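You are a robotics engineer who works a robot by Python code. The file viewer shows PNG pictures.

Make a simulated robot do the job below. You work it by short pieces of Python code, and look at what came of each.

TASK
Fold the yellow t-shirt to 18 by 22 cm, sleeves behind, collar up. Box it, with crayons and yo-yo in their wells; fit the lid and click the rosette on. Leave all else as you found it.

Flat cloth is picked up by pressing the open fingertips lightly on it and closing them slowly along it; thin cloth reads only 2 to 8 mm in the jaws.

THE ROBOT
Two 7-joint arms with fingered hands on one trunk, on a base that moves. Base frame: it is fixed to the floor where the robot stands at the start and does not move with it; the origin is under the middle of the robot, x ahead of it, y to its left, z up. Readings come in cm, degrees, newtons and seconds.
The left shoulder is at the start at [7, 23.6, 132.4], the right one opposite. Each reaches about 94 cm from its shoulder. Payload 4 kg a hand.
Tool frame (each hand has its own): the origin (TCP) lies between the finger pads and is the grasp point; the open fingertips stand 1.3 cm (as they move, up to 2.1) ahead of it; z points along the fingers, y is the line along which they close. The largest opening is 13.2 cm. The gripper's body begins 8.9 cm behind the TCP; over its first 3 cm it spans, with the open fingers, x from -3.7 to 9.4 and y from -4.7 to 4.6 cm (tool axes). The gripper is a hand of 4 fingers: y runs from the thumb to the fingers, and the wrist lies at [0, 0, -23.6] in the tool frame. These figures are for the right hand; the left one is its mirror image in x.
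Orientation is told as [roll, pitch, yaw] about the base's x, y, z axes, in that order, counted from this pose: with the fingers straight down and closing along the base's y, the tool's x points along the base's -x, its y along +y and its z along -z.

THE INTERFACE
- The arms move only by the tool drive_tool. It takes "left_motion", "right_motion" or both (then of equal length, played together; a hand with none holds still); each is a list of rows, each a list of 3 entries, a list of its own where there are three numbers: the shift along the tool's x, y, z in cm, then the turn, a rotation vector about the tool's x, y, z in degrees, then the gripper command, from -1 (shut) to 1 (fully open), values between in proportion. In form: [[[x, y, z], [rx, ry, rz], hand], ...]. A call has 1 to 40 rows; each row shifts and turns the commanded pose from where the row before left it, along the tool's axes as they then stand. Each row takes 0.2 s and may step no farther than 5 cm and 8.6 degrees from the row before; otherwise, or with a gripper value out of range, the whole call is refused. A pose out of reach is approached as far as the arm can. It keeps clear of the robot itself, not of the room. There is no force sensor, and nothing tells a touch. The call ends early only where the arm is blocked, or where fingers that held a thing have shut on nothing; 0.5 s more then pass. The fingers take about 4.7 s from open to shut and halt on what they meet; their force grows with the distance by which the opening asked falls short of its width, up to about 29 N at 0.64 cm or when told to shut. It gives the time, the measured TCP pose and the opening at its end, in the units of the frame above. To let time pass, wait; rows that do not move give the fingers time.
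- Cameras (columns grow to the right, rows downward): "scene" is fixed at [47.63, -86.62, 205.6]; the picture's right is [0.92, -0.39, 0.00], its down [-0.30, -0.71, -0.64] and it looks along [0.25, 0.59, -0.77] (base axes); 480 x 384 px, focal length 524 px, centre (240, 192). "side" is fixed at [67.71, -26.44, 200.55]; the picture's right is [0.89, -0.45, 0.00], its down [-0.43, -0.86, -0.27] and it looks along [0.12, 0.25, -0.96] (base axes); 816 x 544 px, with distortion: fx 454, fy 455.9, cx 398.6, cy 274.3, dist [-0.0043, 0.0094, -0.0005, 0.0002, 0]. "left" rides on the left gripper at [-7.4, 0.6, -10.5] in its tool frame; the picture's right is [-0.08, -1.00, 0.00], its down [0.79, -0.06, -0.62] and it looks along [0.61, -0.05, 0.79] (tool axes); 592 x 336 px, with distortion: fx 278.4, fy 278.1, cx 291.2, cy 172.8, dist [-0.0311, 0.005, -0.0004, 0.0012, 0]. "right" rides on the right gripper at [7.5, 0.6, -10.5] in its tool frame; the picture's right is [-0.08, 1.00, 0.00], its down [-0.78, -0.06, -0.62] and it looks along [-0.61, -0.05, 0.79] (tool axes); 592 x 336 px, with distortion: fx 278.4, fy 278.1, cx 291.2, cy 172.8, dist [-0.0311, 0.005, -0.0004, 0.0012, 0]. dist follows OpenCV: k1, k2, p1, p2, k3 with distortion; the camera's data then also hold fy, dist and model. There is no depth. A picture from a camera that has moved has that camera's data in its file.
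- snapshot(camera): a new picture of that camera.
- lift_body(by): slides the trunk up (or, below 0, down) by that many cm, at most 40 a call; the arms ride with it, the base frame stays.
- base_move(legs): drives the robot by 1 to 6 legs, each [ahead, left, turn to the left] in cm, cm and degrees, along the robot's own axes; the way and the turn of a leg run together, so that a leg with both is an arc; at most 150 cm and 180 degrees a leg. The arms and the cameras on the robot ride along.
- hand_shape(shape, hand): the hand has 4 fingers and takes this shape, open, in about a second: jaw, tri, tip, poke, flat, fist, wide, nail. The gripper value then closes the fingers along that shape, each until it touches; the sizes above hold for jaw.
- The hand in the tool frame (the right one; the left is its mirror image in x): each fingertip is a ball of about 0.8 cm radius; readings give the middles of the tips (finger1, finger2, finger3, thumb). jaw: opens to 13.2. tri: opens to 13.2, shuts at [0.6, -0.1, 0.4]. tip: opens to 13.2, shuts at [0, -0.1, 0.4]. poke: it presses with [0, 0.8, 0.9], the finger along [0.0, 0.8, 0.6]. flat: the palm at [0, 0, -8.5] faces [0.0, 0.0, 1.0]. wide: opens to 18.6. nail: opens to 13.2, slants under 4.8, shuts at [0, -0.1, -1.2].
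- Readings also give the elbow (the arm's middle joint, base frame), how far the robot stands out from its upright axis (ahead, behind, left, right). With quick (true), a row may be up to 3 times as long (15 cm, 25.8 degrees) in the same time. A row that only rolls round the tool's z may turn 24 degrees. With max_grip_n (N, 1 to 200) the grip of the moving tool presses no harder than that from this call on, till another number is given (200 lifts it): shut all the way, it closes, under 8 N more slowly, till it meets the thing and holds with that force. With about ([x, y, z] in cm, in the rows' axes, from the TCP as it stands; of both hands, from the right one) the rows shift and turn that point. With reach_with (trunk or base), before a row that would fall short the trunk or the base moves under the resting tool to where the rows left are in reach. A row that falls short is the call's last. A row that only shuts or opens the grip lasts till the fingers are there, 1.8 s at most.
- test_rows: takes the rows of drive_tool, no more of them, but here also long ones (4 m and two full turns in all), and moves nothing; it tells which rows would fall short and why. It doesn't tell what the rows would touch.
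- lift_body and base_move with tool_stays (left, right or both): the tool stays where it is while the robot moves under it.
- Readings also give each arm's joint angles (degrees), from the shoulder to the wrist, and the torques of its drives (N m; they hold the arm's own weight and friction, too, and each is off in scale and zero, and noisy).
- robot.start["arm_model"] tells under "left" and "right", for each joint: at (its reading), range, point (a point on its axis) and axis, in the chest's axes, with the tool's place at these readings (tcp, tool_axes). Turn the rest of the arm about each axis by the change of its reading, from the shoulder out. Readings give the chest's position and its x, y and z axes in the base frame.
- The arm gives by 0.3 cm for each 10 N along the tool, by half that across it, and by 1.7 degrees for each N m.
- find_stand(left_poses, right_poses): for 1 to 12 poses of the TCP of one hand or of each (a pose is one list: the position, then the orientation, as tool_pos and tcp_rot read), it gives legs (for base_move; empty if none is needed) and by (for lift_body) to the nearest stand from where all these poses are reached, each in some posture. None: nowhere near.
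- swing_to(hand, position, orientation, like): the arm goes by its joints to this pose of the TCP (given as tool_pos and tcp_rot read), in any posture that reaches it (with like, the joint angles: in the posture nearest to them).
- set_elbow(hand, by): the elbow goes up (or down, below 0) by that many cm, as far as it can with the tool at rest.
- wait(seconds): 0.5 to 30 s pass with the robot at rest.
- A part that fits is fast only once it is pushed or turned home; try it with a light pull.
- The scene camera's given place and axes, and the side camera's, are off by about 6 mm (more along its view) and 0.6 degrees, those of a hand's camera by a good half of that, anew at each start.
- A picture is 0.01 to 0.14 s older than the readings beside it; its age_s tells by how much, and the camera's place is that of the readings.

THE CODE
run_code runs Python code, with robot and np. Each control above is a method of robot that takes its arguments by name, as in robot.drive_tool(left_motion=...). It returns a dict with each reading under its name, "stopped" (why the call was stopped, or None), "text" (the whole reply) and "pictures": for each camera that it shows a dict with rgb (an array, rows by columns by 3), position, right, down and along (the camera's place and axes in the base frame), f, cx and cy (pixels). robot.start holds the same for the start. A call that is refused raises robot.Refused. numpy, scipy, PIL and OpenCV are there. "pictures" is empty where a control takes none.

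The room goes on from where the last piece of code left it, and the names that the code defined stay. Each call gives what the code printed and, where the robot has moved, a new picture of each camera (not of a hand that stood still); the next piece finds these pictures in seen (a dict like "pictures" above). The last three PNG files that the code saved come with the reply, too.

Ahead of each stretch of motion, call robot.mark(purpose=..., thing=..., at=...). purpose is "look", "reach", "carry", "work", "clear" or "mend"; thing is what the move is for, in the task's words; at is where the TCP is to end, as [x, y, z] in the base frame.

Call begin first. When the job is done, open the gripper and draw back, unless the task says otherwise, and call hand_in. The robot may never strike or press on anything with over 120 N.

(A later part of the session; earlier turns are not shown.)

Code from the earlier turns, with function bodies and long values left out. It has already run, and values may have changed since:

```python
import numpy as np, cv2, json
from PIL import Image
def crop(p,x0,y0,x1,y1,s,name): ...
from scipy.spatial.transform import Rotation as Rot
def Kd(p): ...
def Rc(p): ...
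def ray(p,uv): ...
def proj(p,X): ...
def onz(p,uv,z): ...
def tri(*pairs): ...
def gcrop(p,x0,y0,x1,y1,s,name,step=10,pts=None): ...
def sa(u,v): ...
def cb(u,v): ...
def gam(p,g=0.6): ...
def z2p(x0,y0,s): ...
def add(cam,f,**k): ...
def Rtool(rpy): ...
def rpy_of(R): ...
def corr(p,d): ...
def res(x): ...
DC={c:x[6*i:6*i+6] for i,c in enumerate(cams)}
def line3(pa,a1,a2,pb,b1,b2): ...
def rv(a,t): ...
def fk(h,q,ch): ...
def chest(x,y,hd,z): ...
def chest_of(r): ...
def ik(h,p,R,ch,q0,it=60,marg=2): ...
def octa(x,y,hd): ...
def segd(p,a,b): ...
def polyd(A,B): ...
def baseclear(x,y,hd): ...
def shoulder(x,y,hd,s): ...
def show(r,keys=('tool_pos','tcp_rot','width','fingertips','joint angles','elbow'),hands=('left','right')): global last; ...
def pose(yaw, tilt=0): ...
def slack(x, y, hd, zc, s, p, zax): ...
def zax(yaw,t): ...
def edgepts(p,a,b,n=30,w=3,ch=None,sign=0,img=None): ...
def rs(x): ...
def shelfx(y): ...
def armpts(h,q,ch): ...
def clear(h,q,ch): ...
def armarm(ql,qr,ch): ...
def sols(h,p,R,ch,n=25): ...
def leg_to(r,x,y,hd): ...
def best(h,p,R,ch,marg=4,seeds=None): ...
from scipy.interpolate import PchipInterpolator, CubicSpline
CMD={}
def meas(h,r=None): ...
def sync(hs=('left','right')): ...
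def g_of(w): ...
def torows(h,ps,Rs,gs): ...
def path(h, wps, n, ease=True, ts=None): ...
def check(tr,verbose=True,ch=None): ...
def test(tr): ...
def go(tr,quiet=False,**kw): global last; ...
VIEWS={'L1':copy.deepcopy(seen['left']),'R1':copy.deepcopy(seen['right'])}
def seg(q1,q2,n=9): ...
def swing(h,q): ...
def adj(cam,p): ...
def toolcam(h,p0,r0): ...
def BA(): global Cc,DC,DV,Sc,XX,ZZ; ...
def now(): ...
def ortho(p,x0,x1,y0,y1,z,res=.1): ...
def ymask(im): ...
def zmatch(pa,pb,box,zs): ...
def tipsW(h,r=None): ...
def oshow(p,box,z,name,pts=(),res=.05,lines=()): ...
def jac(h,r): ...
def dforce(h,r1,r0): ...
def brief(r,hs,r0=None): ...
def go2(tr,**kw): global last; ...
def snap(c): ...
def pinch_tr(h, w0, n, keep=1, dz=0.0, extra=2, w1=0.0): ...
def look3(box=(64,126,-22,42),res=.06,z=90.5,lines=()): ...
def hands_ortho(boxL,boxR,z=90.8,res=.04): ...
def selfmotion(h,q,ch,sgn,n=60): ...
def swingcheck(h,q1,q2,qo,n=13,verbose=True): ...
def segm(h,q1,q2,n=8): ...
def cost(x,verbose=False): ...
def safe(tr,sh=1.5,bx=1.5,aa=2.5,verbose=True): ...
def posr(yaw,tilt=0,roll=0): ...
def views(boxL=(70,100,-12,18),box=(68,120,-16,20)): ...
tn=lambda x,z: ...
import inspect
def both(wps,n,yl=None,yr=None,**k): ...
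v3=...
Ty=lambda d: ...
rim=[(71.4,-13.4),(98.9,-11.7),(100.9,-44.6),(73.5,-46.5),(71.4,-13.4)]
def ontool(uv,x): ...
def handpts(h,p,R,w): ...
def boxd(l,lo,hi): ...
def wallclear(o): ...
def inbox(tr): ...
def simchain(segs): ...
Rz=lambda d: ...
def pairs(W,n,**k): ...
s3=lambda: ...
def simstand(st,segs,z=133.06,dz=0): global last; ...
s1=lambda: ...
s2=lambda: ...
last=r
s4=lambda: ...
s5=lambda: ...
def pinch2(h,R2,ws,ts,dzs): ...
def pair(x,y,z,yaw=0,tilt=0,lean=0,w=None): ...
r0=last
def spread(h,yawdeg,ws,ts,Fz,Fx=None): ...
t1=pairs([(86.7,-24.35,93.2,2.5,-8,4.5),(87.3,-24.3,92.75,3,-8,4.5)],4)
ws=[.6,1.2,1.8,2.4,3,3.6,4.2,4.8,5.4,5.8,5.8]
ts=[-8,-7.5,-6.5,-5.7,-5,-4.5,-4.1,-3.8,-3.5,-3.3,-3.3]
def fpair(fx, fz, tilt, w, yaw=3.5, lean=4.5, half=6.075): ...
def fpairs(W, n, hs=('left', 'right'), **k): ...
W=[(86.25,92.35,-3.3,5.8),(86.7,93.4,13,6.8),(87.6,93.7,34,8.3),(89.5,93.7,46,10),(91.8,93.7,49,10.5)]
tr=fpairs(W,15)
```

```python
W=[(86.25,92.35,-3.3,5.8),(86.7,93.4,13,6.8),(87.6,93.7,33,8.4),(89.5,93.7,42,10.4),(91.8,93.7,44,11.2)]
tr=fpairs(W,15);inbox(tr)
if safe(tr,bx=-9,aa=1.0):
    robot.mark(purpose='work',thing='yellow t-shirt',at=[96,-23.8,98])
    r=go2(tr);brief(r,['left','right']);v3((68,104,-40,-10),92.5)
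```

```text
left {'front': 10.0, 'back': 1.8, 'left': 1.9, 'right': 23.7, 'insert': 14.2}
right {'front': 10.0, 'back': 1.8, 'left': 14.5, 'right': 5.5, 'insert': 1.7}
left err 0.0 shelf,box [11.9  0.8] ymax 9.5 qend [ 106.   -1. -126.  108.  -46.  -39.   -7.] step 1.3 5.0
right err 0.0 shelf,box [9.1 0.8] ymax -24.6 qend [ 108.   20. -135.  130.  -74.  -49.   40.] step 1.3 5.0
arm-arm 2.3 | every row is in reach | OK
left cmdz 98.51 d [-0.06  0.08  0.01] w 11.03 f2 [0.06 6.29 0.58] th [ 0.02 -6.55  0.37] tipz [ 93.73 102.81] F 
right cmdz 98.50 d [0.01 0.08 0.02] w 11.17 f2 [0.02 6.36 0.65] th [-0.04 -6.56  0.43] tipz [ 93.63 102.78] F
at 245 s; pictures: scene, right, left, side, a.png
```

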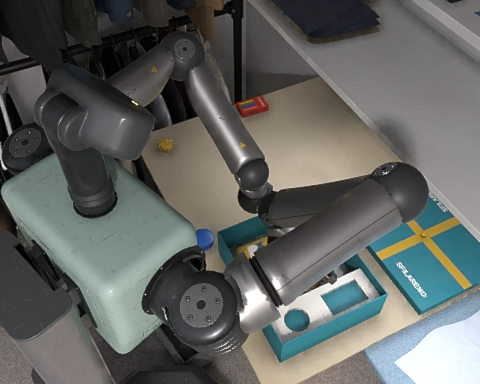

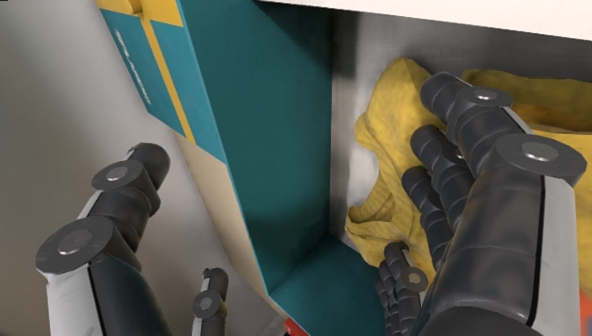

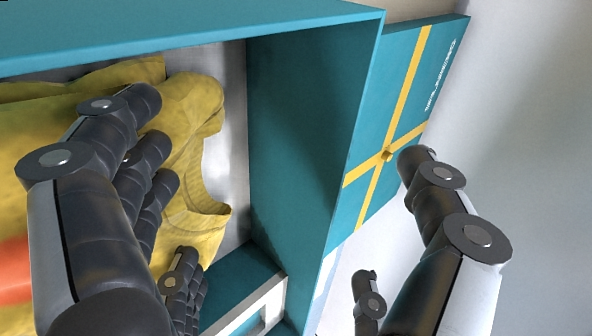

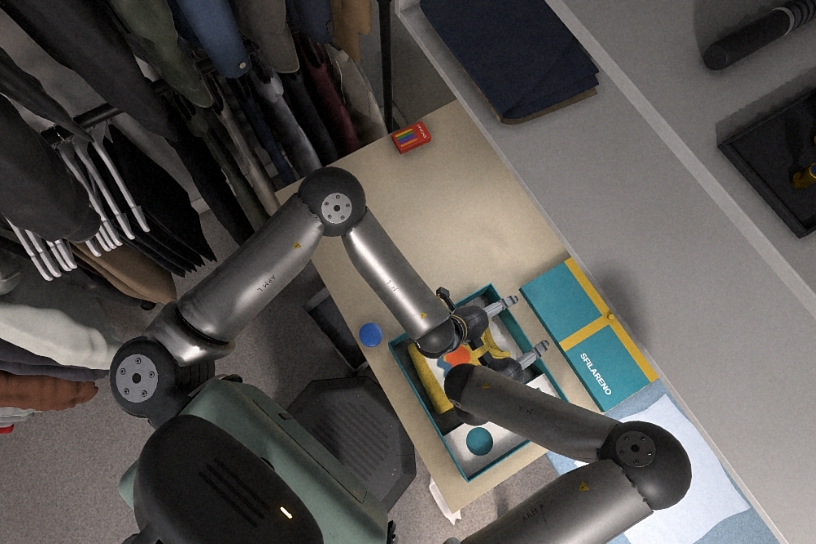

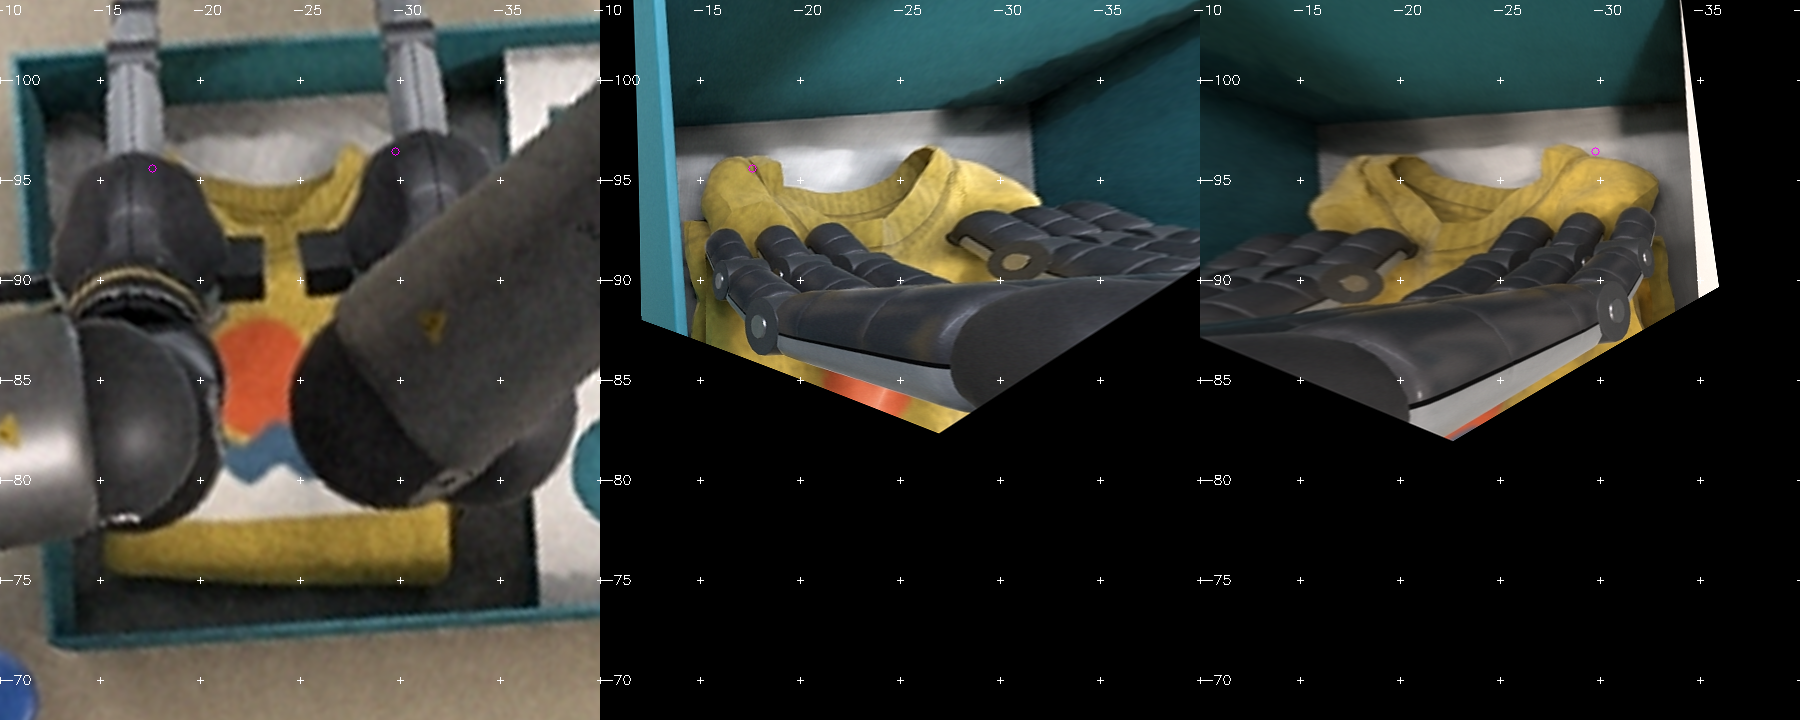

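```python
print(type(VIEWS),len(VIEWS));
try: print([ (k,type(v)) for k,v in VIEWS.items()])
except Exception as e: print([type(v) for v in VIEWS])
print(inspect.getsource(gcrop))
S0=robot.start['pictures']
Image.fromarray(seen['side']['rgb']).crop((280,0,520,220)).resize((1080,990),Image.LANCZOS).save('a.png')
Image.fromarray(S0['scene']['rgb']).crop((120,0,330,170)).resize((1050,850),Image.LANCZOS).save('b.png')
```

```text
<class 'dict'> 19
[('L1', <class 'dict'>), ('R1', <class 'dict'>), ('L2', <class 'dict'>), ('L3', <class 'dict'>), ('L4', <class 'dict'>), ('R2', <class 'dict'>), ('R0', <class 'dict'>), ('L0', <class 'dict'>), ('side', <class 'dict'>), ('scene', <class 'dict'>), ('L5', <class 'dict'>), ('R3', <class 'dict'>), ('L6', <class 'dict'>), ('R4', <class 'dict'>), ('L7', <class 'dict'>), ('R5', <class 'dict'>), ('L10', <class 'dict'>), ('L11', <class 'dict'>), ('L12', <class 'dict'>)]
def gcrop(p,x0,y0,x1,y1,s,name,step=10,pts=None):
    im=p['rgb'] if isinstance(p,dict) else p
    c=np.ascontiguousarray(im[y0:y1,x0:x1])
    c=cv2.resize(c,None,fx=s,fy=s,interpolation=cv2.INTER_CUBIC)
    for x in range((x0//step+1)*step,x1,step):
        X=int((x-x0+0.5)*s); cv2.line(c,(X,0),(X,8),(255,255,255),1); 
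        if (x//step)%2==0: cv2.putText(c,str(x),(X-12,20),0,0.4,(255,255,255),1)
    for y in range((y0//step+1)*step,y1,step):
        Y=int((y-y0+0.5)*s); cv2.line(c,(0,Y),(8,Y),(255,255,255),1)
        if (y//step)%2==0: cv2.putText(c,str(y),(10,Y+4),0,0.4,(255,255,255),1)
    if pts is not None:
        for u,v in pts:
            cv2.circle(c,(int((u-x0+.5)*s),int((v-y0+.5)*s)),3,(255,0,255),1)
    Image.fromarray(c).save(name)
at 245 s; pictures: a.png, b.png
```

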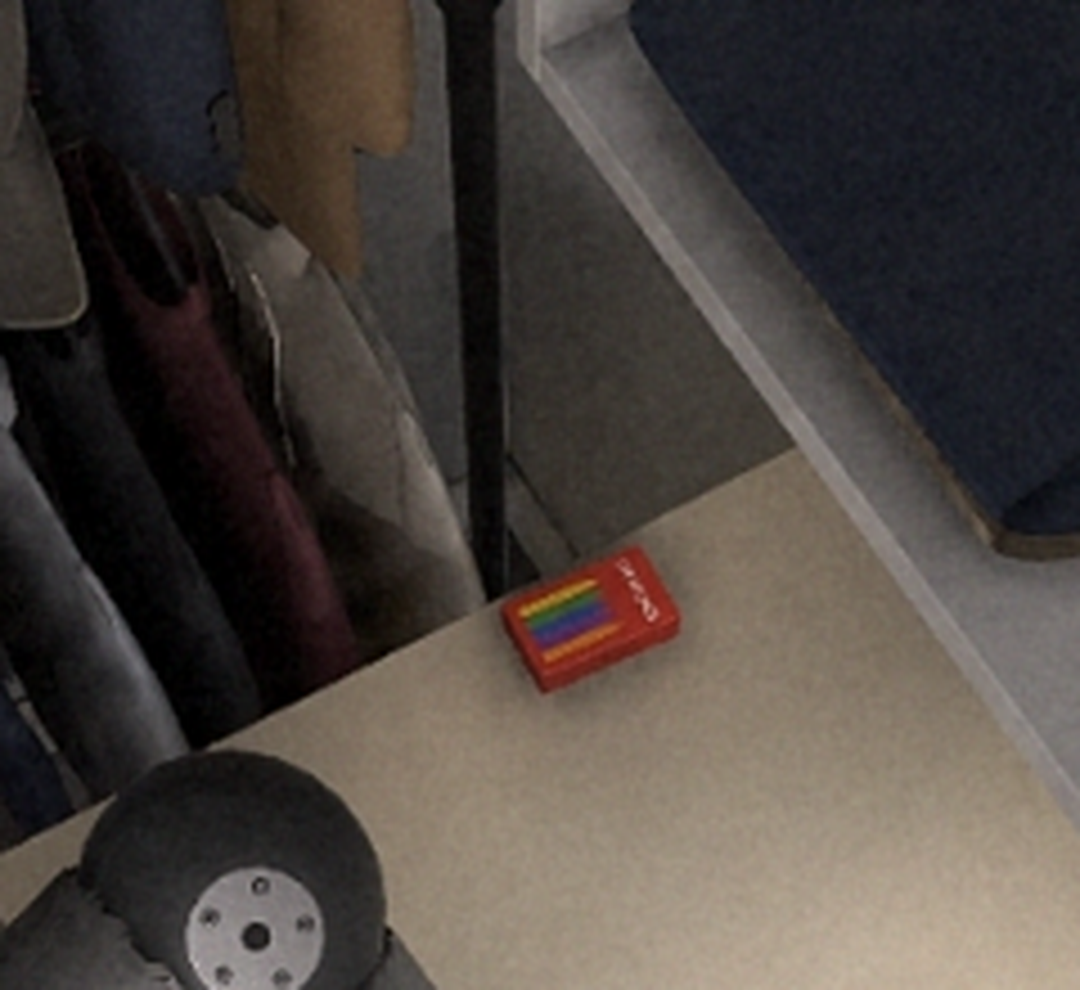

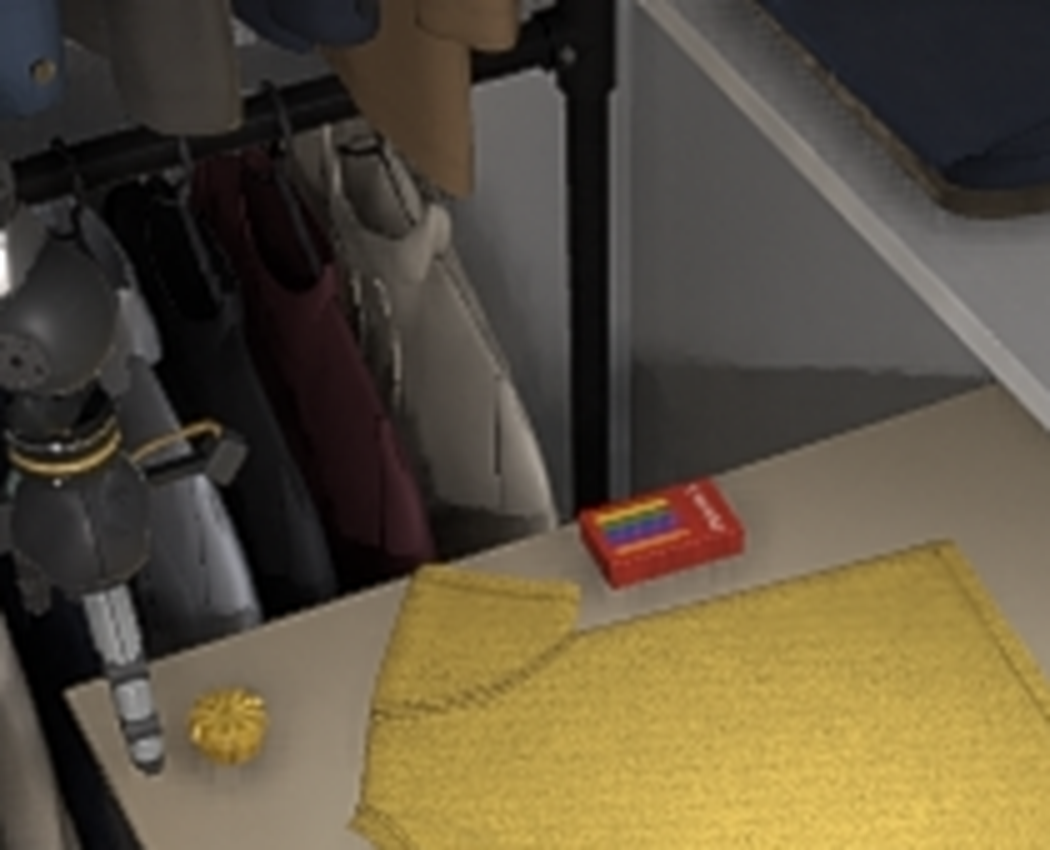

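```python
S=adj('side',seen['side']);C=adj('scene',S0['scene'])
print('garment',tri((S,(372,98)),(C,(220,76))))
print('pole',[ (onz(S,(388,v),z)[:2].round(0)) for v,z in((10,110),(60,100),(120,60))], tri((S,(384.5,2)),(C,(238,19))))
print('brown tip',tri((S,(358,60)),(C,(212,38))))
for st in[(41.4,-31.4,0),(41.4,-31.4,-5),(42,-32.5,-5),(43,-33,0),(43,-33.5,3.5),(44,-34,3.5),(42,-32,-10)]:
    ch=chest(*st,133.06);out=[]
    for lean in(12,18,24):
        R=pose(90,lean);q=np.array([100,-2,-126,80,-46,10,-60.])
        q,e=ik('left',np.array([102.6,35.6,92.2]),R,ch,q,marg=1.5);out.append((lean,round(e,1),q.round(0).tolist(),clear('left',q,ch)))
    print(st,round(baseclear(*st),1));[print('   ',o) for o in out]
print(pose(90,18)[:,2])
```

```text
garment (array([96.56, 48.  , 96.24]), [0.32, 0.32])
pole [array([108.,  60.]), array([105.,  54.]), array([108.,  63.])] (array([112.59,  71.84, 100.11]), [0.12, 0.12])
brown tip (array([ 94.12,  48.  , 111.55]), [0.07, 0.07])
(41.4, -31.4, 0) 1.9
    (12, np.float64(1.1), [85.0, 36.0, -146.0, 22.0, -54.0, 38.0, -86.0], (np.float64(4.4), np.float64(29.9), np.float64(42.5)))
    (18, np.float64(0.1), [82.0, 32.0, -146.0, 14.0, -57.0, 35.0, -87.0], (np.float64(5.2), np.float64(28.0), np.float64(41.9)))
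    (24, np.float64(0.0), [88.0, 35.0, -146.0, 31.0, -56.0, 21.0, -80.0], (np.float64(4.8), np.float64(30.4), np.float64(40.7)))
(41.4, -31.4, -5) 1.3
    (12, np.float64(0.0), [84.0, 42.0, -146.0, 20.0, -55.0, 39.0, -88.0], (np.float64(4.1), np.float64(29.2), np.float64(43.2)))
    (18, np.float64(0.0), [91.0, 45.0, -146.0, 34.0, -55.0, 25.0, -83.0], (np.float64(3.6), np.float64(30.9), np.float64(42.0)))
    (24, np.float64(0.0), [93.0, 46.0, -146.0, 41.0, -56.0, 15.0, -79.0], (np.float64(3.9), np.float64(31.3), np.float64(40.7)))
(42, -32.5, -5) 1.5
    (12, np.float64(0.0), [81.0, 41.0, -146.0, 14.0, -56.0, 43.0, -90.0], (np.float64(4.6), np.float64(27.7), np.float64(43.2)))
    (18, np.float64(0.0), [90.0, 46.0, -146.0, 33.0, -55.0, 26.0, -84.0], (np.float64(3.7), np.float64(30.4), np.float64(42.0)))
    (24, np.float64(0.0), [93.0, 47.0, -146.0, 40.0, -55.0, 16.0, -80.0], (np.float64(3.9), np.float64(30.9), np.float64(40.7)))
(43, -33, 0) 1.1
    (12, np.float64(0.5), [81.0, 35.0, -146.0, 13.0, -56.0, 42.0, -90.0], (np.float64(4.8), np.float64(27.7), np.float64(43.0)))
    (18, np.float64(0.0), [87.0, 38.0, -146.0, 26.0, -55.0, 30.0, -85.0], (np.float64(4.2), np.float64(29.4), np.float64(42.0)))
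    (24, np.float64(0.0), [90.0, 39.0, -146.0, 35.0, -55.0, 19.0, -81.0], (np.float64(4.3), np.float64(30.4), np.float64(40.7)))
(43, -33.5, 3.5) 1.1
    (12, np.float64(1.8), [85.0, 33.0, -146.0, 19.0, -53.0, 39.0, -87.0], (np.float64(4.7), np.float64(28.9), np.float64(42.0)))
    (18, np.float64(0.7), [83.0, 31.0, -146.0, 18.0, -55.0, 33.0, -87.0], (np.float64(5.1), np.float64(28.2), np.float64(41.6)))
    (24, np.float64(0.0), [83.0, 30.0, -146.0, 20.0, -57.0, 26.0, -85.0], (np.float64(5.5), np.float64(27.9), np.float64(40.7)))
(44, -34, 3.5) 0.0
    (12, np.float64(1.4), [85.0, 35.0, -146.0, 21.0, -53.0, 38.0, -87.0], (np.float64(4.4), np.float64(29.0), np.float64(42.2)))
    (18, np.float64(0.2), [82.0, 31.0, -146.0, 14.0, -56.0, 35.0, -89.0], (np.float64(5.2), np.float64(27.2), np.float64(41.9)))
    (24, np.float64(0.0), [87.0, 34.0, -146.0, 29.0, -56.0, 22.0, -83.0], (np.float64(4.8), np.float64(29.4), np.float64(40.7)))
(42, -32, -10) 0.7
    (12, np.float64(0.0), [92.0, 55.0, -146.0, 34.0, -54.0, 31.0, -87.0], (np.float64(2.9), np.float64(30.3), np.float64(43.2)))
    (18, np.float64(0.0), [95.0, 56.0, -146.0, 42.0, -55.0, 20.0, -83.0], (np.float64(2.9), np.float64(30.8), np.float64(42.0)))
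    (24, np.float64(0.0), [97.0, 56.0, -145.0, 48.0, -56.0, 10.0, -80.0], (np.float64(3.3), np.float64(31.0), np.float64(40.7)))
[ 0.    0.31 -0.95]
at 245 s; pictures: none, as the robot has not moved
```

```python
def avgsnap(c,n=4):
    ps=[snap(c) for _ in range(n)];p=dict(ps[0]);p['rgb']=np.mean([q['rgb'] for q in ps],0).round().astype(np.uint8);return adj(c,p)
S=avgsnap('side');C=avgsnap('scene')
circ=lambda c,r:[(c[0]+r*np.cos(t),c[1]+r*np.sin(t)) for t in np.linspace(0,2*np.pi,40)]
a=oshow(S,(63,76,-15,-2),92.35,None,[(69.1,-8.9)],.02,[circ((69.1,-8.9),2.75)]);b=oshow(C,(63,76,-15,-2),92.35,None,[(69.1,-8.9)],.02,[circ((69.1,-8.9),2.75)])
Image.fromarray(np.hstack([a,b])).save('a.png')
a=oshow(S,(72,102,-48,-33),96.1,None,[],.03,[circ((80,-41),2.85)]);b=oshow(C,(72,102,-48,-33),96.1,None,[],.03,[circ((80,-41),2.85)])
Image.fromarray(np.hstack([a,b])).save('b.png')
```

```text
at 245 s; pictures: a.png, b.png
```

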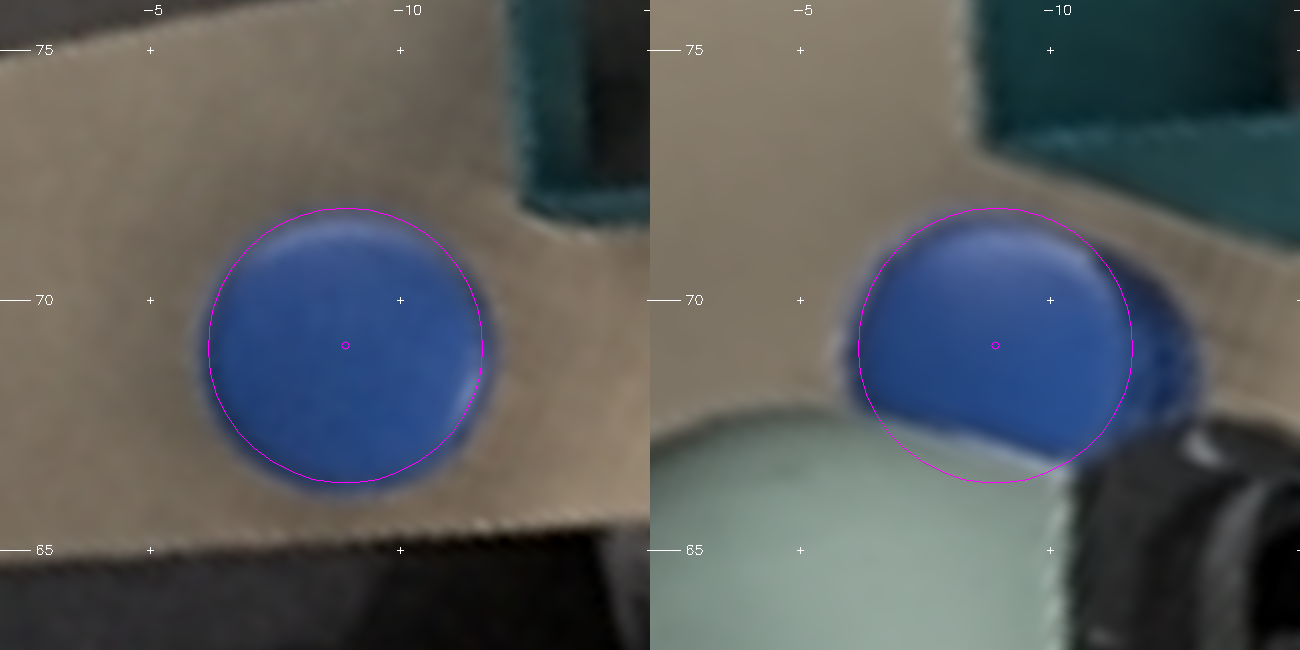

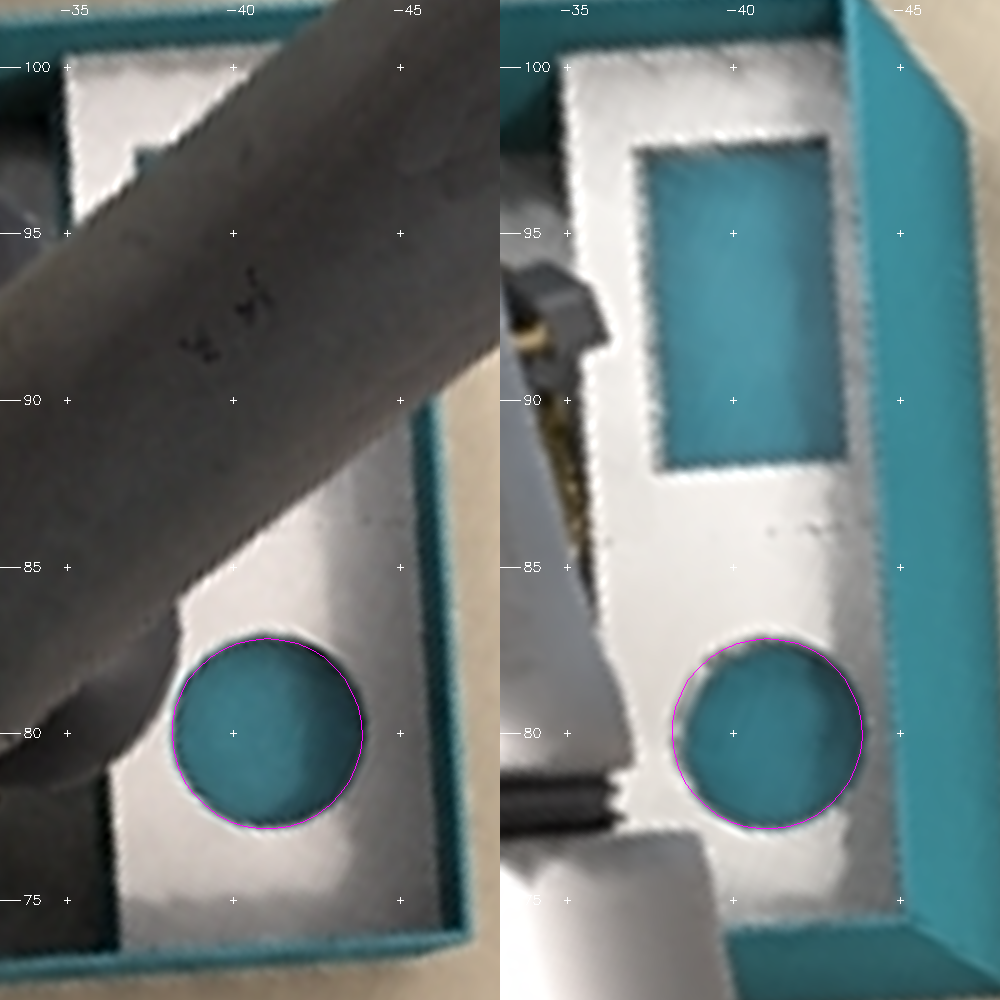

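```python
RY=pose(93.5,0)
tr={'left':path('left',[((94,-15.5,104.5),Rz(3.5)@Ty(36)@pose(90,-2),11.5),((87,0,108),Ty(16)@pose(90,2),12),((85,18,106),pose(90,6),12.4)],17),
    'right':path('right',[((94.3,-29,104.5),Rz(3.5)@Ty(36)@pose(90,4),10.8),((82,-19,107),Ty(16)@pose(92,1),9.5),((70.8,-10,104.5),Ty(2)@RY,8.2),((68.9,-8.9,99.5),RY,8)],17)}
inbox(tr)
if safe(tr,bx=1,aa=1.5):
    robot.mark(purpose='reach',thing='yo-yo',at=[68.9,-8.9,92.9])
    r=go2(tr);brief(r,['left','right']);print(r['right_elbow'],r['left_elbow'])
```

```text
left {'front': 12.3, 'back': 4.2, 'left': 0.5, 'right': 24.0, 'insert': 14.6}
right {'front': 4.4, 'back': 4.2, 'left': 3.7, 'right': 7.4, 'insert': 2.1}
left err 0.0 shelf,box [12.2  4.9] ymax 26.9 qend [ 123.   28. -139.   90.  -61.   23.  -57.] step 3.5 3.6
right err 0.0 shelf,box [11.8  4.9] ymax -4.2 qend [ 107.   -8. -109.  109.  -64.   10.   46.] step 3.6 4.0
arm-arm 3.7 | every row is in reach | OK
left cmdz 106.00 d [-0.09  0.02  0.02] w 12.21 f2 [0.03 7.05 0.49] th [-0.04 -7.09  0.32] tipz [105.53 105.71] F 
right cmdz 99.50 d [-0.01  0.13 -0.06] w 7.96 f2 [-0.04  4.87  0.55] th [ 0.06 -5.06  0.44] tipz [98.89 99.  ] F 
[83.4, -29.99, 143.5] [57.59, 19.0, 146.3]
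at 250 s; pictures: scene, right, left, side
```

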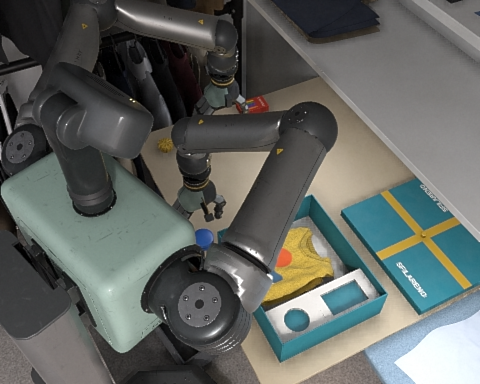

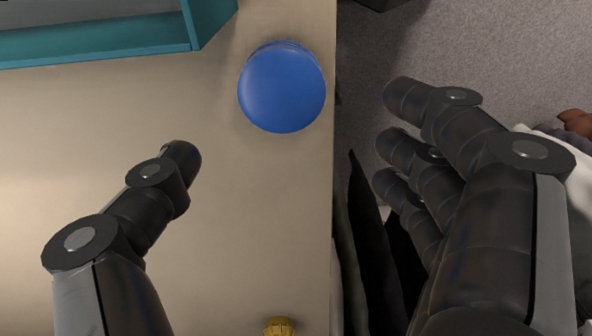

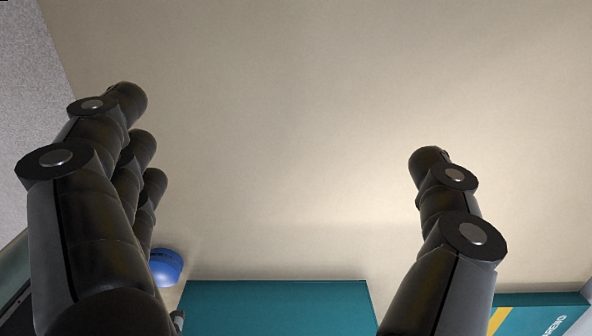

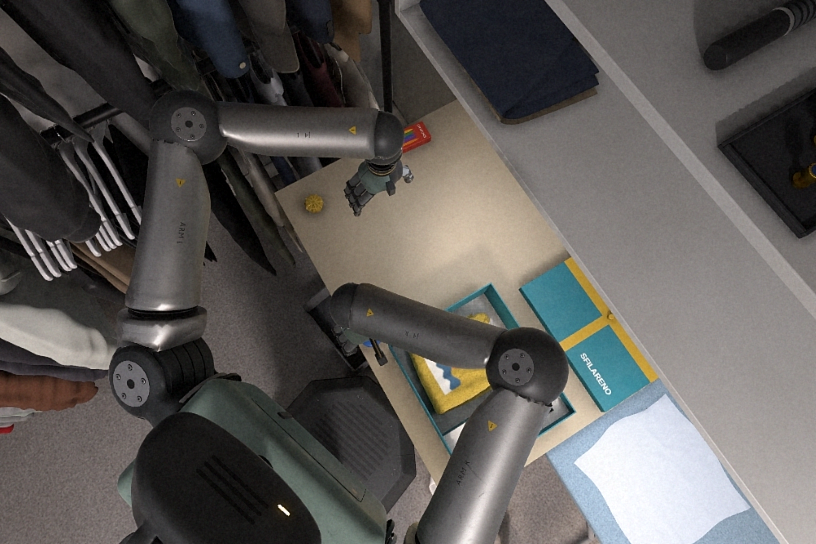

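```python
PR=adj('right',seen['right']);VIEWS['Ry']=seen['right']
a=oshow(PR,(63,76,-15,-2),92.7,None,[(68.9,-8.9)],.02,[circ((68.9,-8.9),2.75)])
b=np.array(Image.fromarray(seen['right']['rgb']).crop((220,25,345,150)).resize((650,650),Image.LANCZOS))
Image.fromarray(np.hstack([a,b])).save('a.png')
S=avgsnap('side');C=avgsnap('scene')
a=oshow(S,(66,106,-52,-6),99.45,None,[],.06,[rim]);b=oshow(C,(66,106,-52,-6),99.45,None,[],.06,[rim])
Image.fromarray(np.hstack([a,b])).save('b.png')
print(meas('right'),DC)
```

```text
(array([68.89, -8.77, 99.44]), array([[ 0.06, -1.  ,  0.  ],
       [-1.  , -0.06,  0.  ],
       [ 0.  ,  0.  , -1.  ]])) {'side': array([ 0.17,  0.23, -0.57, -0.24,  0.05, -0.  ]), 'scene': array([-0.46, -0.4 , -0.31, -0.2 ,  0.35,  0.27]), 'right': array([-0.03,  0.11,  0.34, -0.17, -0.51, -0.03]), 'left': array([ 0.31,  0.03, -0.32,  0.12, -0.09, -0.15])}
at 250 s; pictures: a.png, b.png
```

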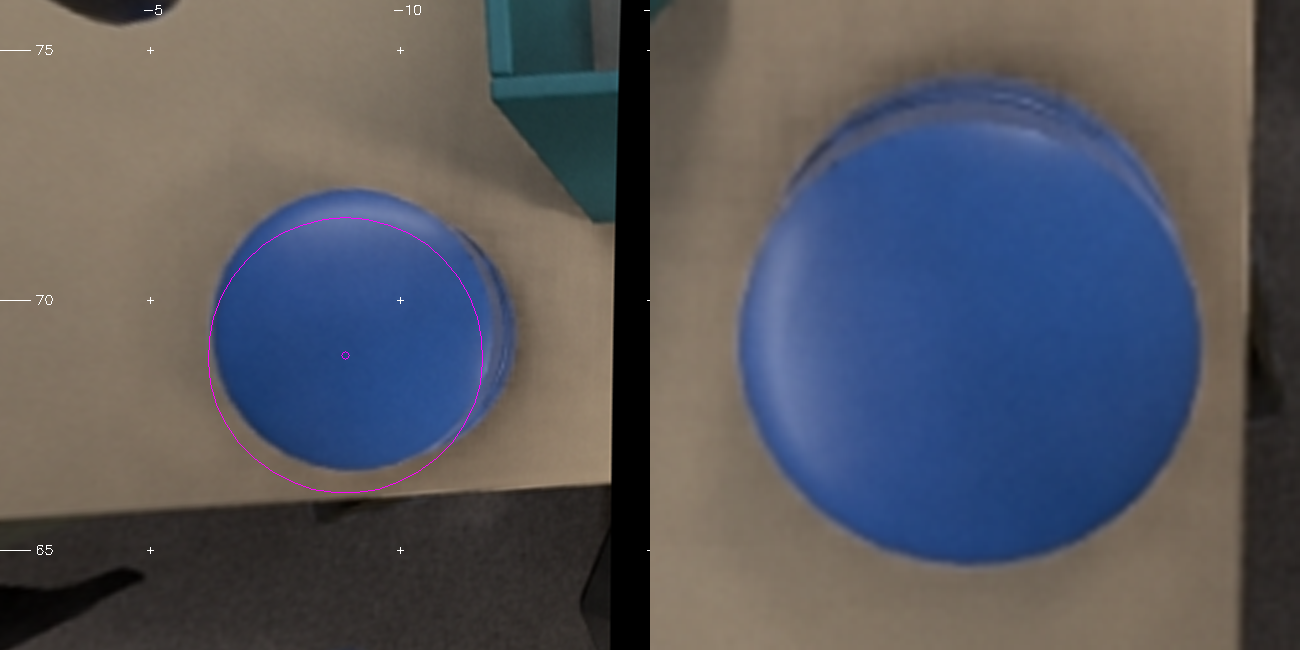

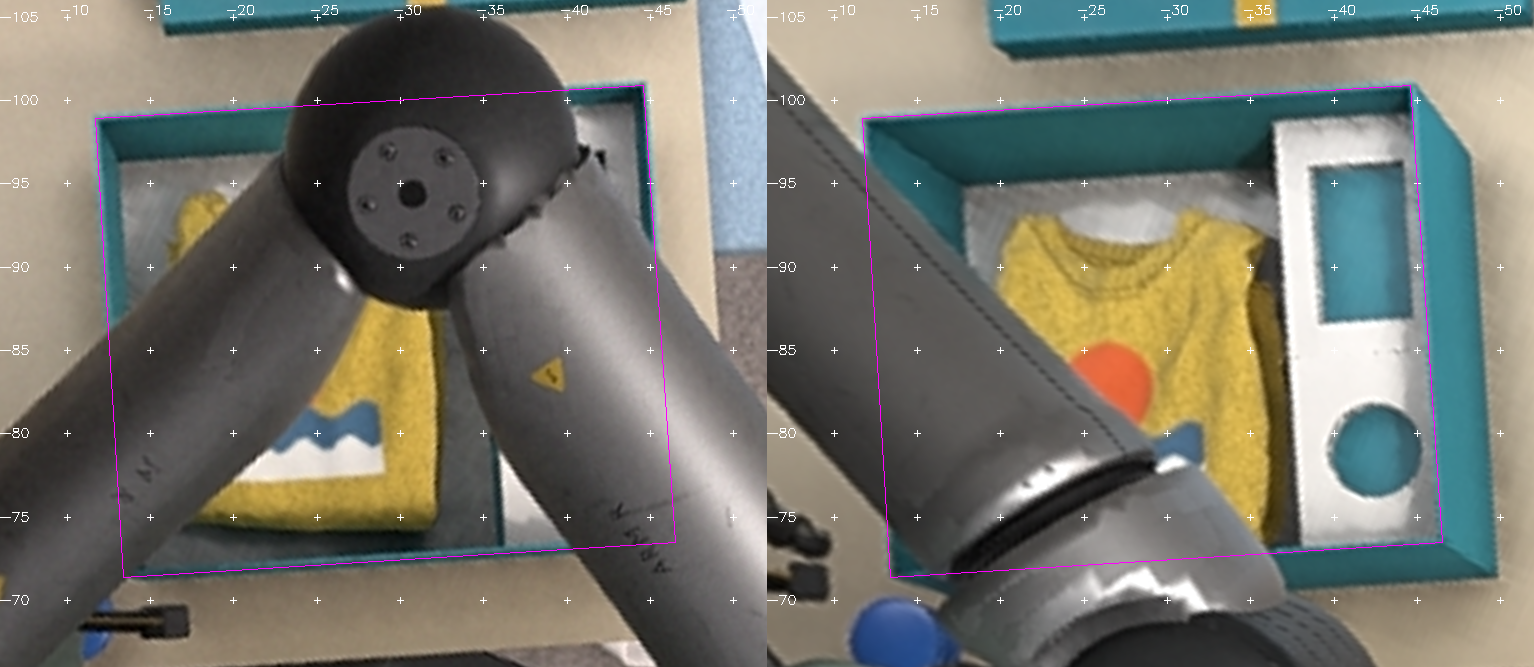

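```python
t1=path('right',[((69.35,-9.1,95.5),RY,7.4),((69.35,-9.1,92.6),RY,6.9)],7)
gs=[g_of(w) for w in(6.4,5.9,5.4)]+[-1]
tr={'right':(np.vstack([t1[0]]+[t1[0][-1:]]*4),list(t1[1])+[RY]*4,np.r_[t1[2],gs])}
inbox(tr)
if safe(tr,bx=.5,aa=1.5):
    r=go2(tr,max_grip_n=10);brief(r,['right']);print(r['right_fingertips'])
```

```text
right {'front': 2.1, 'back': 22.2, 'left': 2.1, 'right': 28.0, 'insert': 19.3}
right err 0.0 shelf,box [15.4  1.8] ymax -4.3 qend [ 102.  -11. -118.  105.  -57.    4.   44.] step 1.2 0.0
arm-arm 17.6 | every row is in reach | OK
right cmdz 92.60 d [-0.04  0.08 -0.04] w 4.66 f2 [-0.02  3.69  0.59] th [ 0.04 -3.05  0.32] tipz [91.97 92.24] F 
[[2.32, 2.87, 0.54], [-0.02, 3.69, 0.59], [-2.25, 2.99, 0.48], [0.04, -3.05, 0.32]]
at 254 s; pictures: scene, right, side
```

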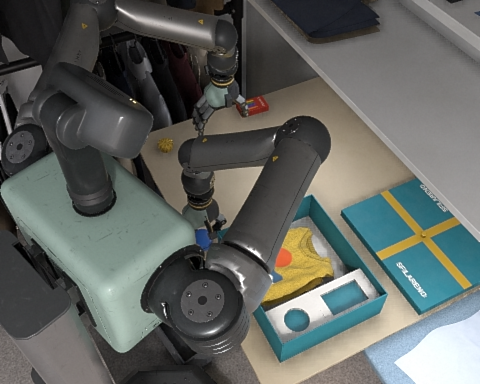

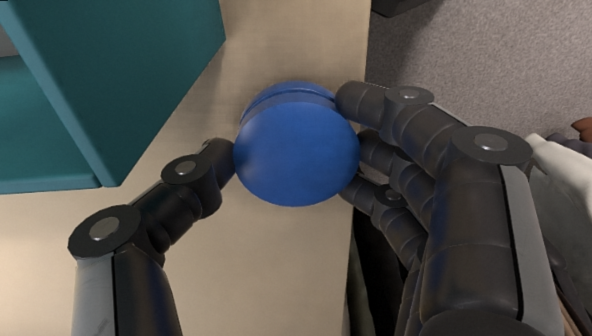

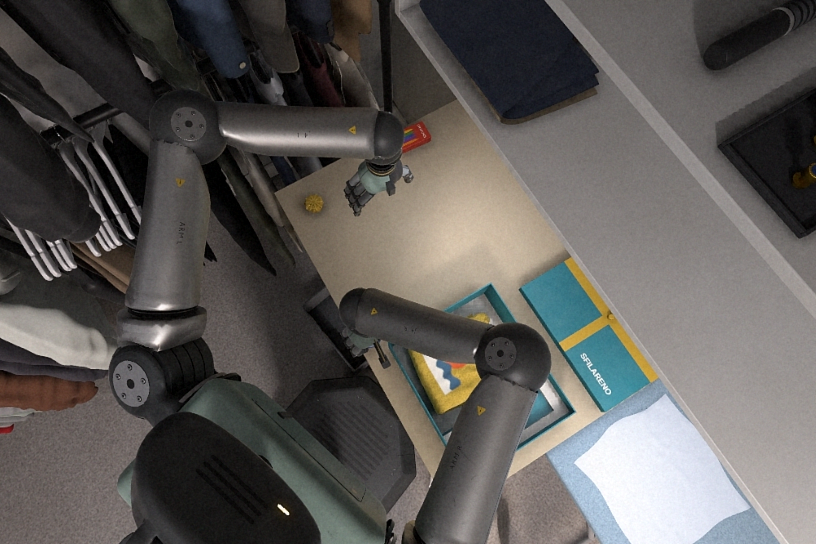

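```python
tr={'right':path('right',[((69.2,-9.1,99),RY),((70.5,-13,104.6),RY),((77,-31,106),RY),((80.5,-40.9,103.5),RY)],16)}
inbox(tr)
if safe(tr,bx=.5,aa=1.5):
    robot.mark(purpose='carry',thing='yo-yo',at=[80.5,-41,97.8])
    r=go2(tr);brief(r,['right']);print(r['right_fingertips'],r['right_elbow'])
```

```text
right {'front': 2.4, 'back': 16.4, 'left': 2.4, 'right': 3.5, 'insert': 6.1}
right err 1.5 shelf,box [11.4  3.4] ymax -4.4 qend [ 106.   58. -105.  142.  -82.    6.   13.] step 3.6 0.0
arm-arm 17.7 | right hand would fall short: row 12, 13, 14, 15, 16 (row 12: joint 4, 5 at its end (1 is at the shoulder); short by 0.7 cm and 0.0 degrees; the last pose is in reach with the trunk moved by 5.0 cm; with reach_with the robot looks for a place from which the rows are in reach)
right fingertips at the last pose, as now bent (base frame): [[77.7, -43.3, 102.9], [76.8, -41.1, 102.8], [77.3, -38.7, 102.9], [83.6, -40.6, 103.1]] | NOT OK
at 254 s; pictures: scene, side
```

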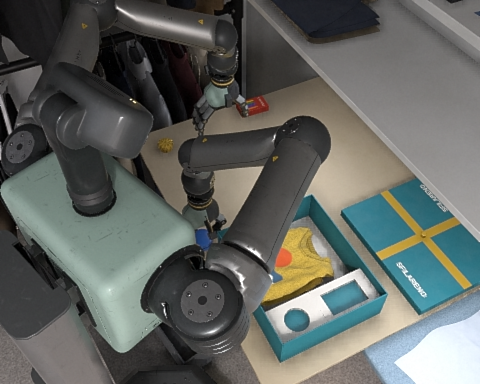

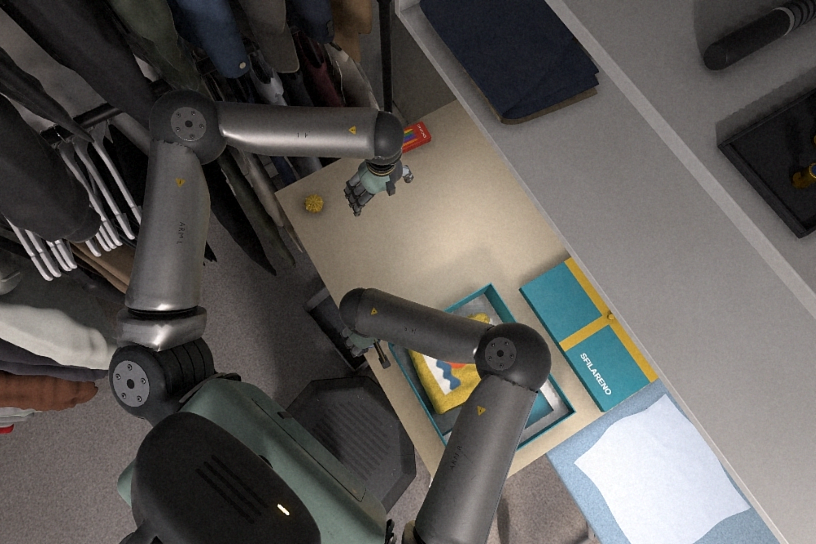

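```python
st0=np.array(last['robot x, y, heading']);st1=np.array([41.3,-32.8,-20.])
print('base',[round(baseclear(*(st0+(st1-st0)*t)),1) for t in np.linspace(0,1,12)])
# left arm during the turn (tool stays) and on to the crayons
q=np.array(last['left_joint angles'],float)
for t in np.linspace(0,1,8):
    ch=chest(*(st0+(st1-st0)*t),133.06);q,e=ik('left',*CMD['left'],ch,q,marg=1.5)
print('left after turn',q.round(0),round(e,2),clear('left',q,ch),fk('left',q,ch)[2][3].round(0))
for z in(133,128,123):
    ch=chest(*st1,z);qq,e=ik('left',*CMD['left'],ch,q,marg=1.5);print('z',z,qq.round(0),round(e,1),clear('left',qq,ch))
    for nm,p,R in[('pre',(95,32,97),pose(90,8)),('cray',(102.6,35.6,92.4),pose(89.4,8)),('mid',(90,10,104),pose(90,8)),('mid2',(90,-20,105),pose(92,8)),('well',(92.9,-40.1,104),pose(93.5,8)),('well',(92.9,-40.1,98),pose(93.5,8))]:
        qq,e=ik('left',np.array(p,float),R,ch,qq,marg=1.5);print('    ',nm,qq.round(0),round(e,1),clear('left',qq,ch),fk('left',qq,ch)[2][3].round(0))
# right arm
q=np.array(last['right_joint angles'],float);ch=chest_of(last);q,e=ik('right',np.array([73,-10.5,105.5]),pose(115,0),ch,q,marg=1.5);print('R lift',q.round(0),e)
for z in(133,124):
    ch=chest(*st1,z);p,R=fk('right',q,ch)[:2];print(p,rpy_of(R),fk('right',q,ch)[2][3].round(0))
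    for p in((80.5,-41,103),(80.5,-41,98),(78,-45,107),(74,-58,107)):
        qq,e=ik('right',np.array(p,float),RY,ch,q,marg=1.5);print('    ',p,qq.round(0),round(e,1),fk('right',qq,ch)[2][3].round(0))
```

```text
base [np.float64(2.0), np.float64(2.4), np.float64(2.7), np.float64(2.9), np.float64(2.9), np.float64(2.7), np.float64(2.5), np.float64(2.0), np.float64(1.4), np.float64(1.7), np.float64(2.3), np.float64(2.7)]
left after turn [ 54. 117. -63. 115. -81.   6. -68.] 0.01 (np.float64(12.2), np.float64(29.8), np.float64(26.9)) [ 58.  21. 142.]
z 133 [ 54. 117. -63. 115. -81.   6. -68.] 0.0 (np.float64(12.2), np.float64(29.8), np.float64(26.9))
     pre [ 46.  95. -64.  65. -75.   2. -98.] 0.0 (np.float64(1.5), np.float64(30.8), np.float64(40.5)) [ 69.  19. 134.]
     cray [  56.   66.   -3.    4.  -59.  -57. -164.] 0.0 (np.float64(5.9), np.float64(27.9), np.float64(44.1)) [ 79.  12. 128.]
     mid [  64.   54.   36.    4.  -82. -114. -133.] 19.1 (np.float64(4.4), np.float64(26.8), np.float64(28.7)) [ 83.   8. 127.]
     mid2 [  71.   10.   17.    4.  -82. -114.  -84.] 23.8 (np.float64(4.8), np.float64(9.2), np.float64(-7.0)) [ 90. -18. 125.]
     well [  76.  -12.   13.    4.  -82. -114.  -61.] 13.5 (np.float64(4.0), np.float64(7.5), np.float64(-7.0)) [ 85. -31. 128.]
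     well [  71.  -12.   11.    4.  -82. -114.  -60.] 11.3 (np.float64(7.9), np.float64(2.8), np.float64(-7.0)) [ 85. -31. 125.]
z 128 [ 45. 121. -51. 115. -82.  13. -68.] 0.0 (np.float64(12.2), np.float64(26.4), np.float64(26.9))
     pre [ 31.  99. -44.  67. -80.   4. -98.] 0.0 (np.float64(1.5), np.float64(26.5), np.float64(40.5)) [ 68.  19. 132.]
     cray [  67.   69.  -16.    4.  -69.  -56. -156.] 0.0 (np.float64(5.6), np.float64(24.2), np.float64(44.1)) [ 80.  13. 126.]
     mid [  71.   56.   31.    4.  -82. -114. -134.] 20.7 (np.float64(5.2), np.float64(23.3), np.float64(29.8)) [ 83.   9. 125.]
     mid2 [  76.   11.   17.    4.  -82. -114.  -86.] 26.0 (np.float64(5.7), np.float64(11.0), np.float64(-7.0)) [ 90. -18. 123.]
     well [  80.  -12.   14.    4.  -82. -114.  -61.] 15.5 (np.float64(4.6), np.float64(7.7), np.float64(-7.0)) [ 86. -31. 125.]
     well [  75.  -12.   12.    4.  -82. -114.  -61.] 13.1 (np.float64(9.3), np.float64(2.8), np.float64(-7.0)) [ 85. -31. 122.]
z 123 [ 38. 127. -42. 114. -82.  21. -69.] 0.0 (np.float64(12.2), np.float64(22.1), np.float64(26.9))
     pre [ 14. 106. -32.  69. -79.  13. -95.] 0.0 (np.float64(1.6), np.float64(22.1), np.float64(40.5)) [ 68.  19. 131.]
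     cray [-59. 113.   8.  38. -61.  40. -96.] 0.0 (np.float64(3.3), np.float64(21.3), np.float64(44.1)) [ 80.  12. 128.]
     mid [ 20. 119. -22. 117. -82.  18. -52.] 0.0 (np.float64(7.9), np.float64(21.5), np.float64(22.5)) [ 64.  17. 139.]
     mid2 [-30. 142.  36. 127. -66.  31.   3.] 0.0 (np.float64(9.4), np.float64(12.7), np.float64(5.7)) [ 78.   0. 147.]
     well [-64. 146.  78. 110. -82.  20.   9.] 6.1 (np.float64(8.2), np.float64(11.8), np.float64(-0.9)) [ 88.  -6. 136.]
     well [-64. 146.  75. 112. -82.  18.  10.] 7.6 (np.float64(9.3), np.float64(9.5), np.float64(-0.8)) [ 88.  -6. 135.]
R lift [ 119.   -2. -110.  112.  -60.   19.   22.] 0.0021700005869017603
[ 78.83 -39.41 105.52] [-0.22 -0.08 71.81] [ 70. -64. 149.]
     (80.5, -41, 103) [ 118.   -2. -116.  110.  -55.   18.   -3.] 0.0 [ 70. -64. 148.]
     (80.5, -41, 98) [ 113.   -4. -121.  108.  -53.   13.   -3.] 0.0 [ 72. -63. 145.]
     (78, -45, 107) [ 123.    7. -114.  119.  -57.   20.   -3.] 0.0 [ 67. -69. 151.]
     (74, -58, 107) [ 127.   28. -123.  131.  -59.   16.  -16.] 0.0 [ 60. -79. 151.]
[ 78.83 -39.41  96.52] [-0.22 -0.08 71.81] [ 70. -64. 140.]
     (80.5, -41, 103) [ 127.    2. -110.  110.  -59.   29.   -3.] 0.0 [ 67. -65. 144.]
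     (80.5, -41, 98) [ 122.   -0. -113.  111.  -57.   23.   -3.] 0.0 [ 69. -65. 142.]
     (78, -45, 107) [ 132.   10. -108.  117.  -62.   33.   -5.] 0.0 [ 63. -69. 147.]
     (74, -58, 107) [ 137.   31. -116.  129.  -65.   31.  -18.] 0.0 [ 55. -80. 146.]
at 254 s; pictures: none, as the robot has not moved
```

```python
def follow(h,q,ch,P0,wps,n=4):
    out=[];p0,Ra=P0
    for p,R in wps:
        p=np.array(p,float);v=Rot.from_matrix(R@Ra.T).as_rotvec();em=0;cm=np.array([99,99,-99.])
        for t in np.linspace(0,1,n+1)[1:]:
            q,e=ik(h,p0+(p-p0)*t,Rot.from_rotvec(v*t).as_matrix()@Ra,ch,q,marg=1.5);em=max(em,e);c=clear(h,q,ch);cm=np.array([min(cm[0],c[0]),min(cm[1],c[1]),max(cm[2],c[2])])
        out.append((q.round(0),round(em,1),cm,fk(h,q,ch)[2][3].round(0)));p0,Ra=p,R
    return out
for hd in(0,-6,-12):
  for z in(133,124,116):
    st1=np.array([41.8,-32.3,hd]);q=np.array(last['left_joint angles'],float)
    for t in np.linspace(0,1,6): q,e=ik('left',*CMD['left'],chest(*(st0+(st1-st0)*t),133+(z-133)*t),q,marg=1.5)
    o=follow('left',q,chest(*st1,z),CMD['left'],[((95,32,96),pose(90,10)),((102.6,35.6,92.4),pose(89.4,10))])
    print(hd,z,round(baseclear(*st1),1),q.round(0),o[-1])
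```

```text
0 133 2.3 [ 140.   71. -146.  107.  -82.    6.  -61.] (array([  87.,   39., -146.,   25.,  -53.,   38.,  -86.]), np.float64(1.5), array([ 2. , 30.2, 42.8]), array([ 77.,  12., 129.]))
0 124 2.3 [ 146.   64. -146.  103.  -82.   15.  -61.] (array([  97.,   39., -146.,   24.,  -65.,   38.,  -96.]), np.float64(1.3), array([ 1.9, 24.5, 42.7]), array([ 77.,  12., 125.]))
0 116 2.3 [ 149.   51. -146.   97.  -82.   27.  -60.] (array([ 107.,   40., -146.,   28.,  -74.,   35., -101.]), np.float64(1.9), array([ 1.8, 19.1, 42.6]), array([ 76.,  12., 122.]))
-6 133 1.4 [ 137.   77. -146.  102.  -82.    3.  -63.] (array([  81.,   43., -146.,   14.,  -56.,   45.,  -91.]), np.float64(0.2), array([ 1.6, 27.9, 43.6]), array([ 79.,  10., 126.]))
-6 124 1.4 [ 140.   63. -146.   96.  -82.   16.  -60.] (array([  94.,   44., -146.,   17.,  -70.,   41., -103.]), np.float64(0.1), array([ 1.4, 22.6, 43.6]), array([ 80.,  11., 123.]))
-6 116 1.4 [ 149.   57. -146.   97.  -82.   23.  -57.] (array([ 102.,   44., -146.,   15.,  -80.,   38., -112.]), np.float64(0.8), array([ 1.4, 17.2, 43.2]), array([ 80.,  10., 119.]))
-12 133 1.2 [ 134.   82. -146.   96.  -82.    1.  -66.] (array([  90.,   57., -146.,   31.,  -54.,   35.,  -90.]), np.float64(0.0), array([ 1.2, 29.7, 43.7]), array([ 80.,  13., 131.]))
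-12 124 1.2 [ 137.   68. -146.   92.  -82.   13.  -61.] (array([ 105.,   58., -146.,   32.,  -69.,   30., -101.]), np.float64(0.0), array([ 1. , 23.2, 43.7]), array([ 79.,  13., 127.]))
-12 116 1.2 [ 144.   58. -146.   90.  -82.   22.  -58.] (array([ 106.,   52., -146.,   17.,  -82.,   34., -115.]), np.float64(4.0), array([ 2. , 16.2, 43.6]), array([ 81.,  11., 120.]))
at 254 s; pictures: none, as the robot has not moved
```

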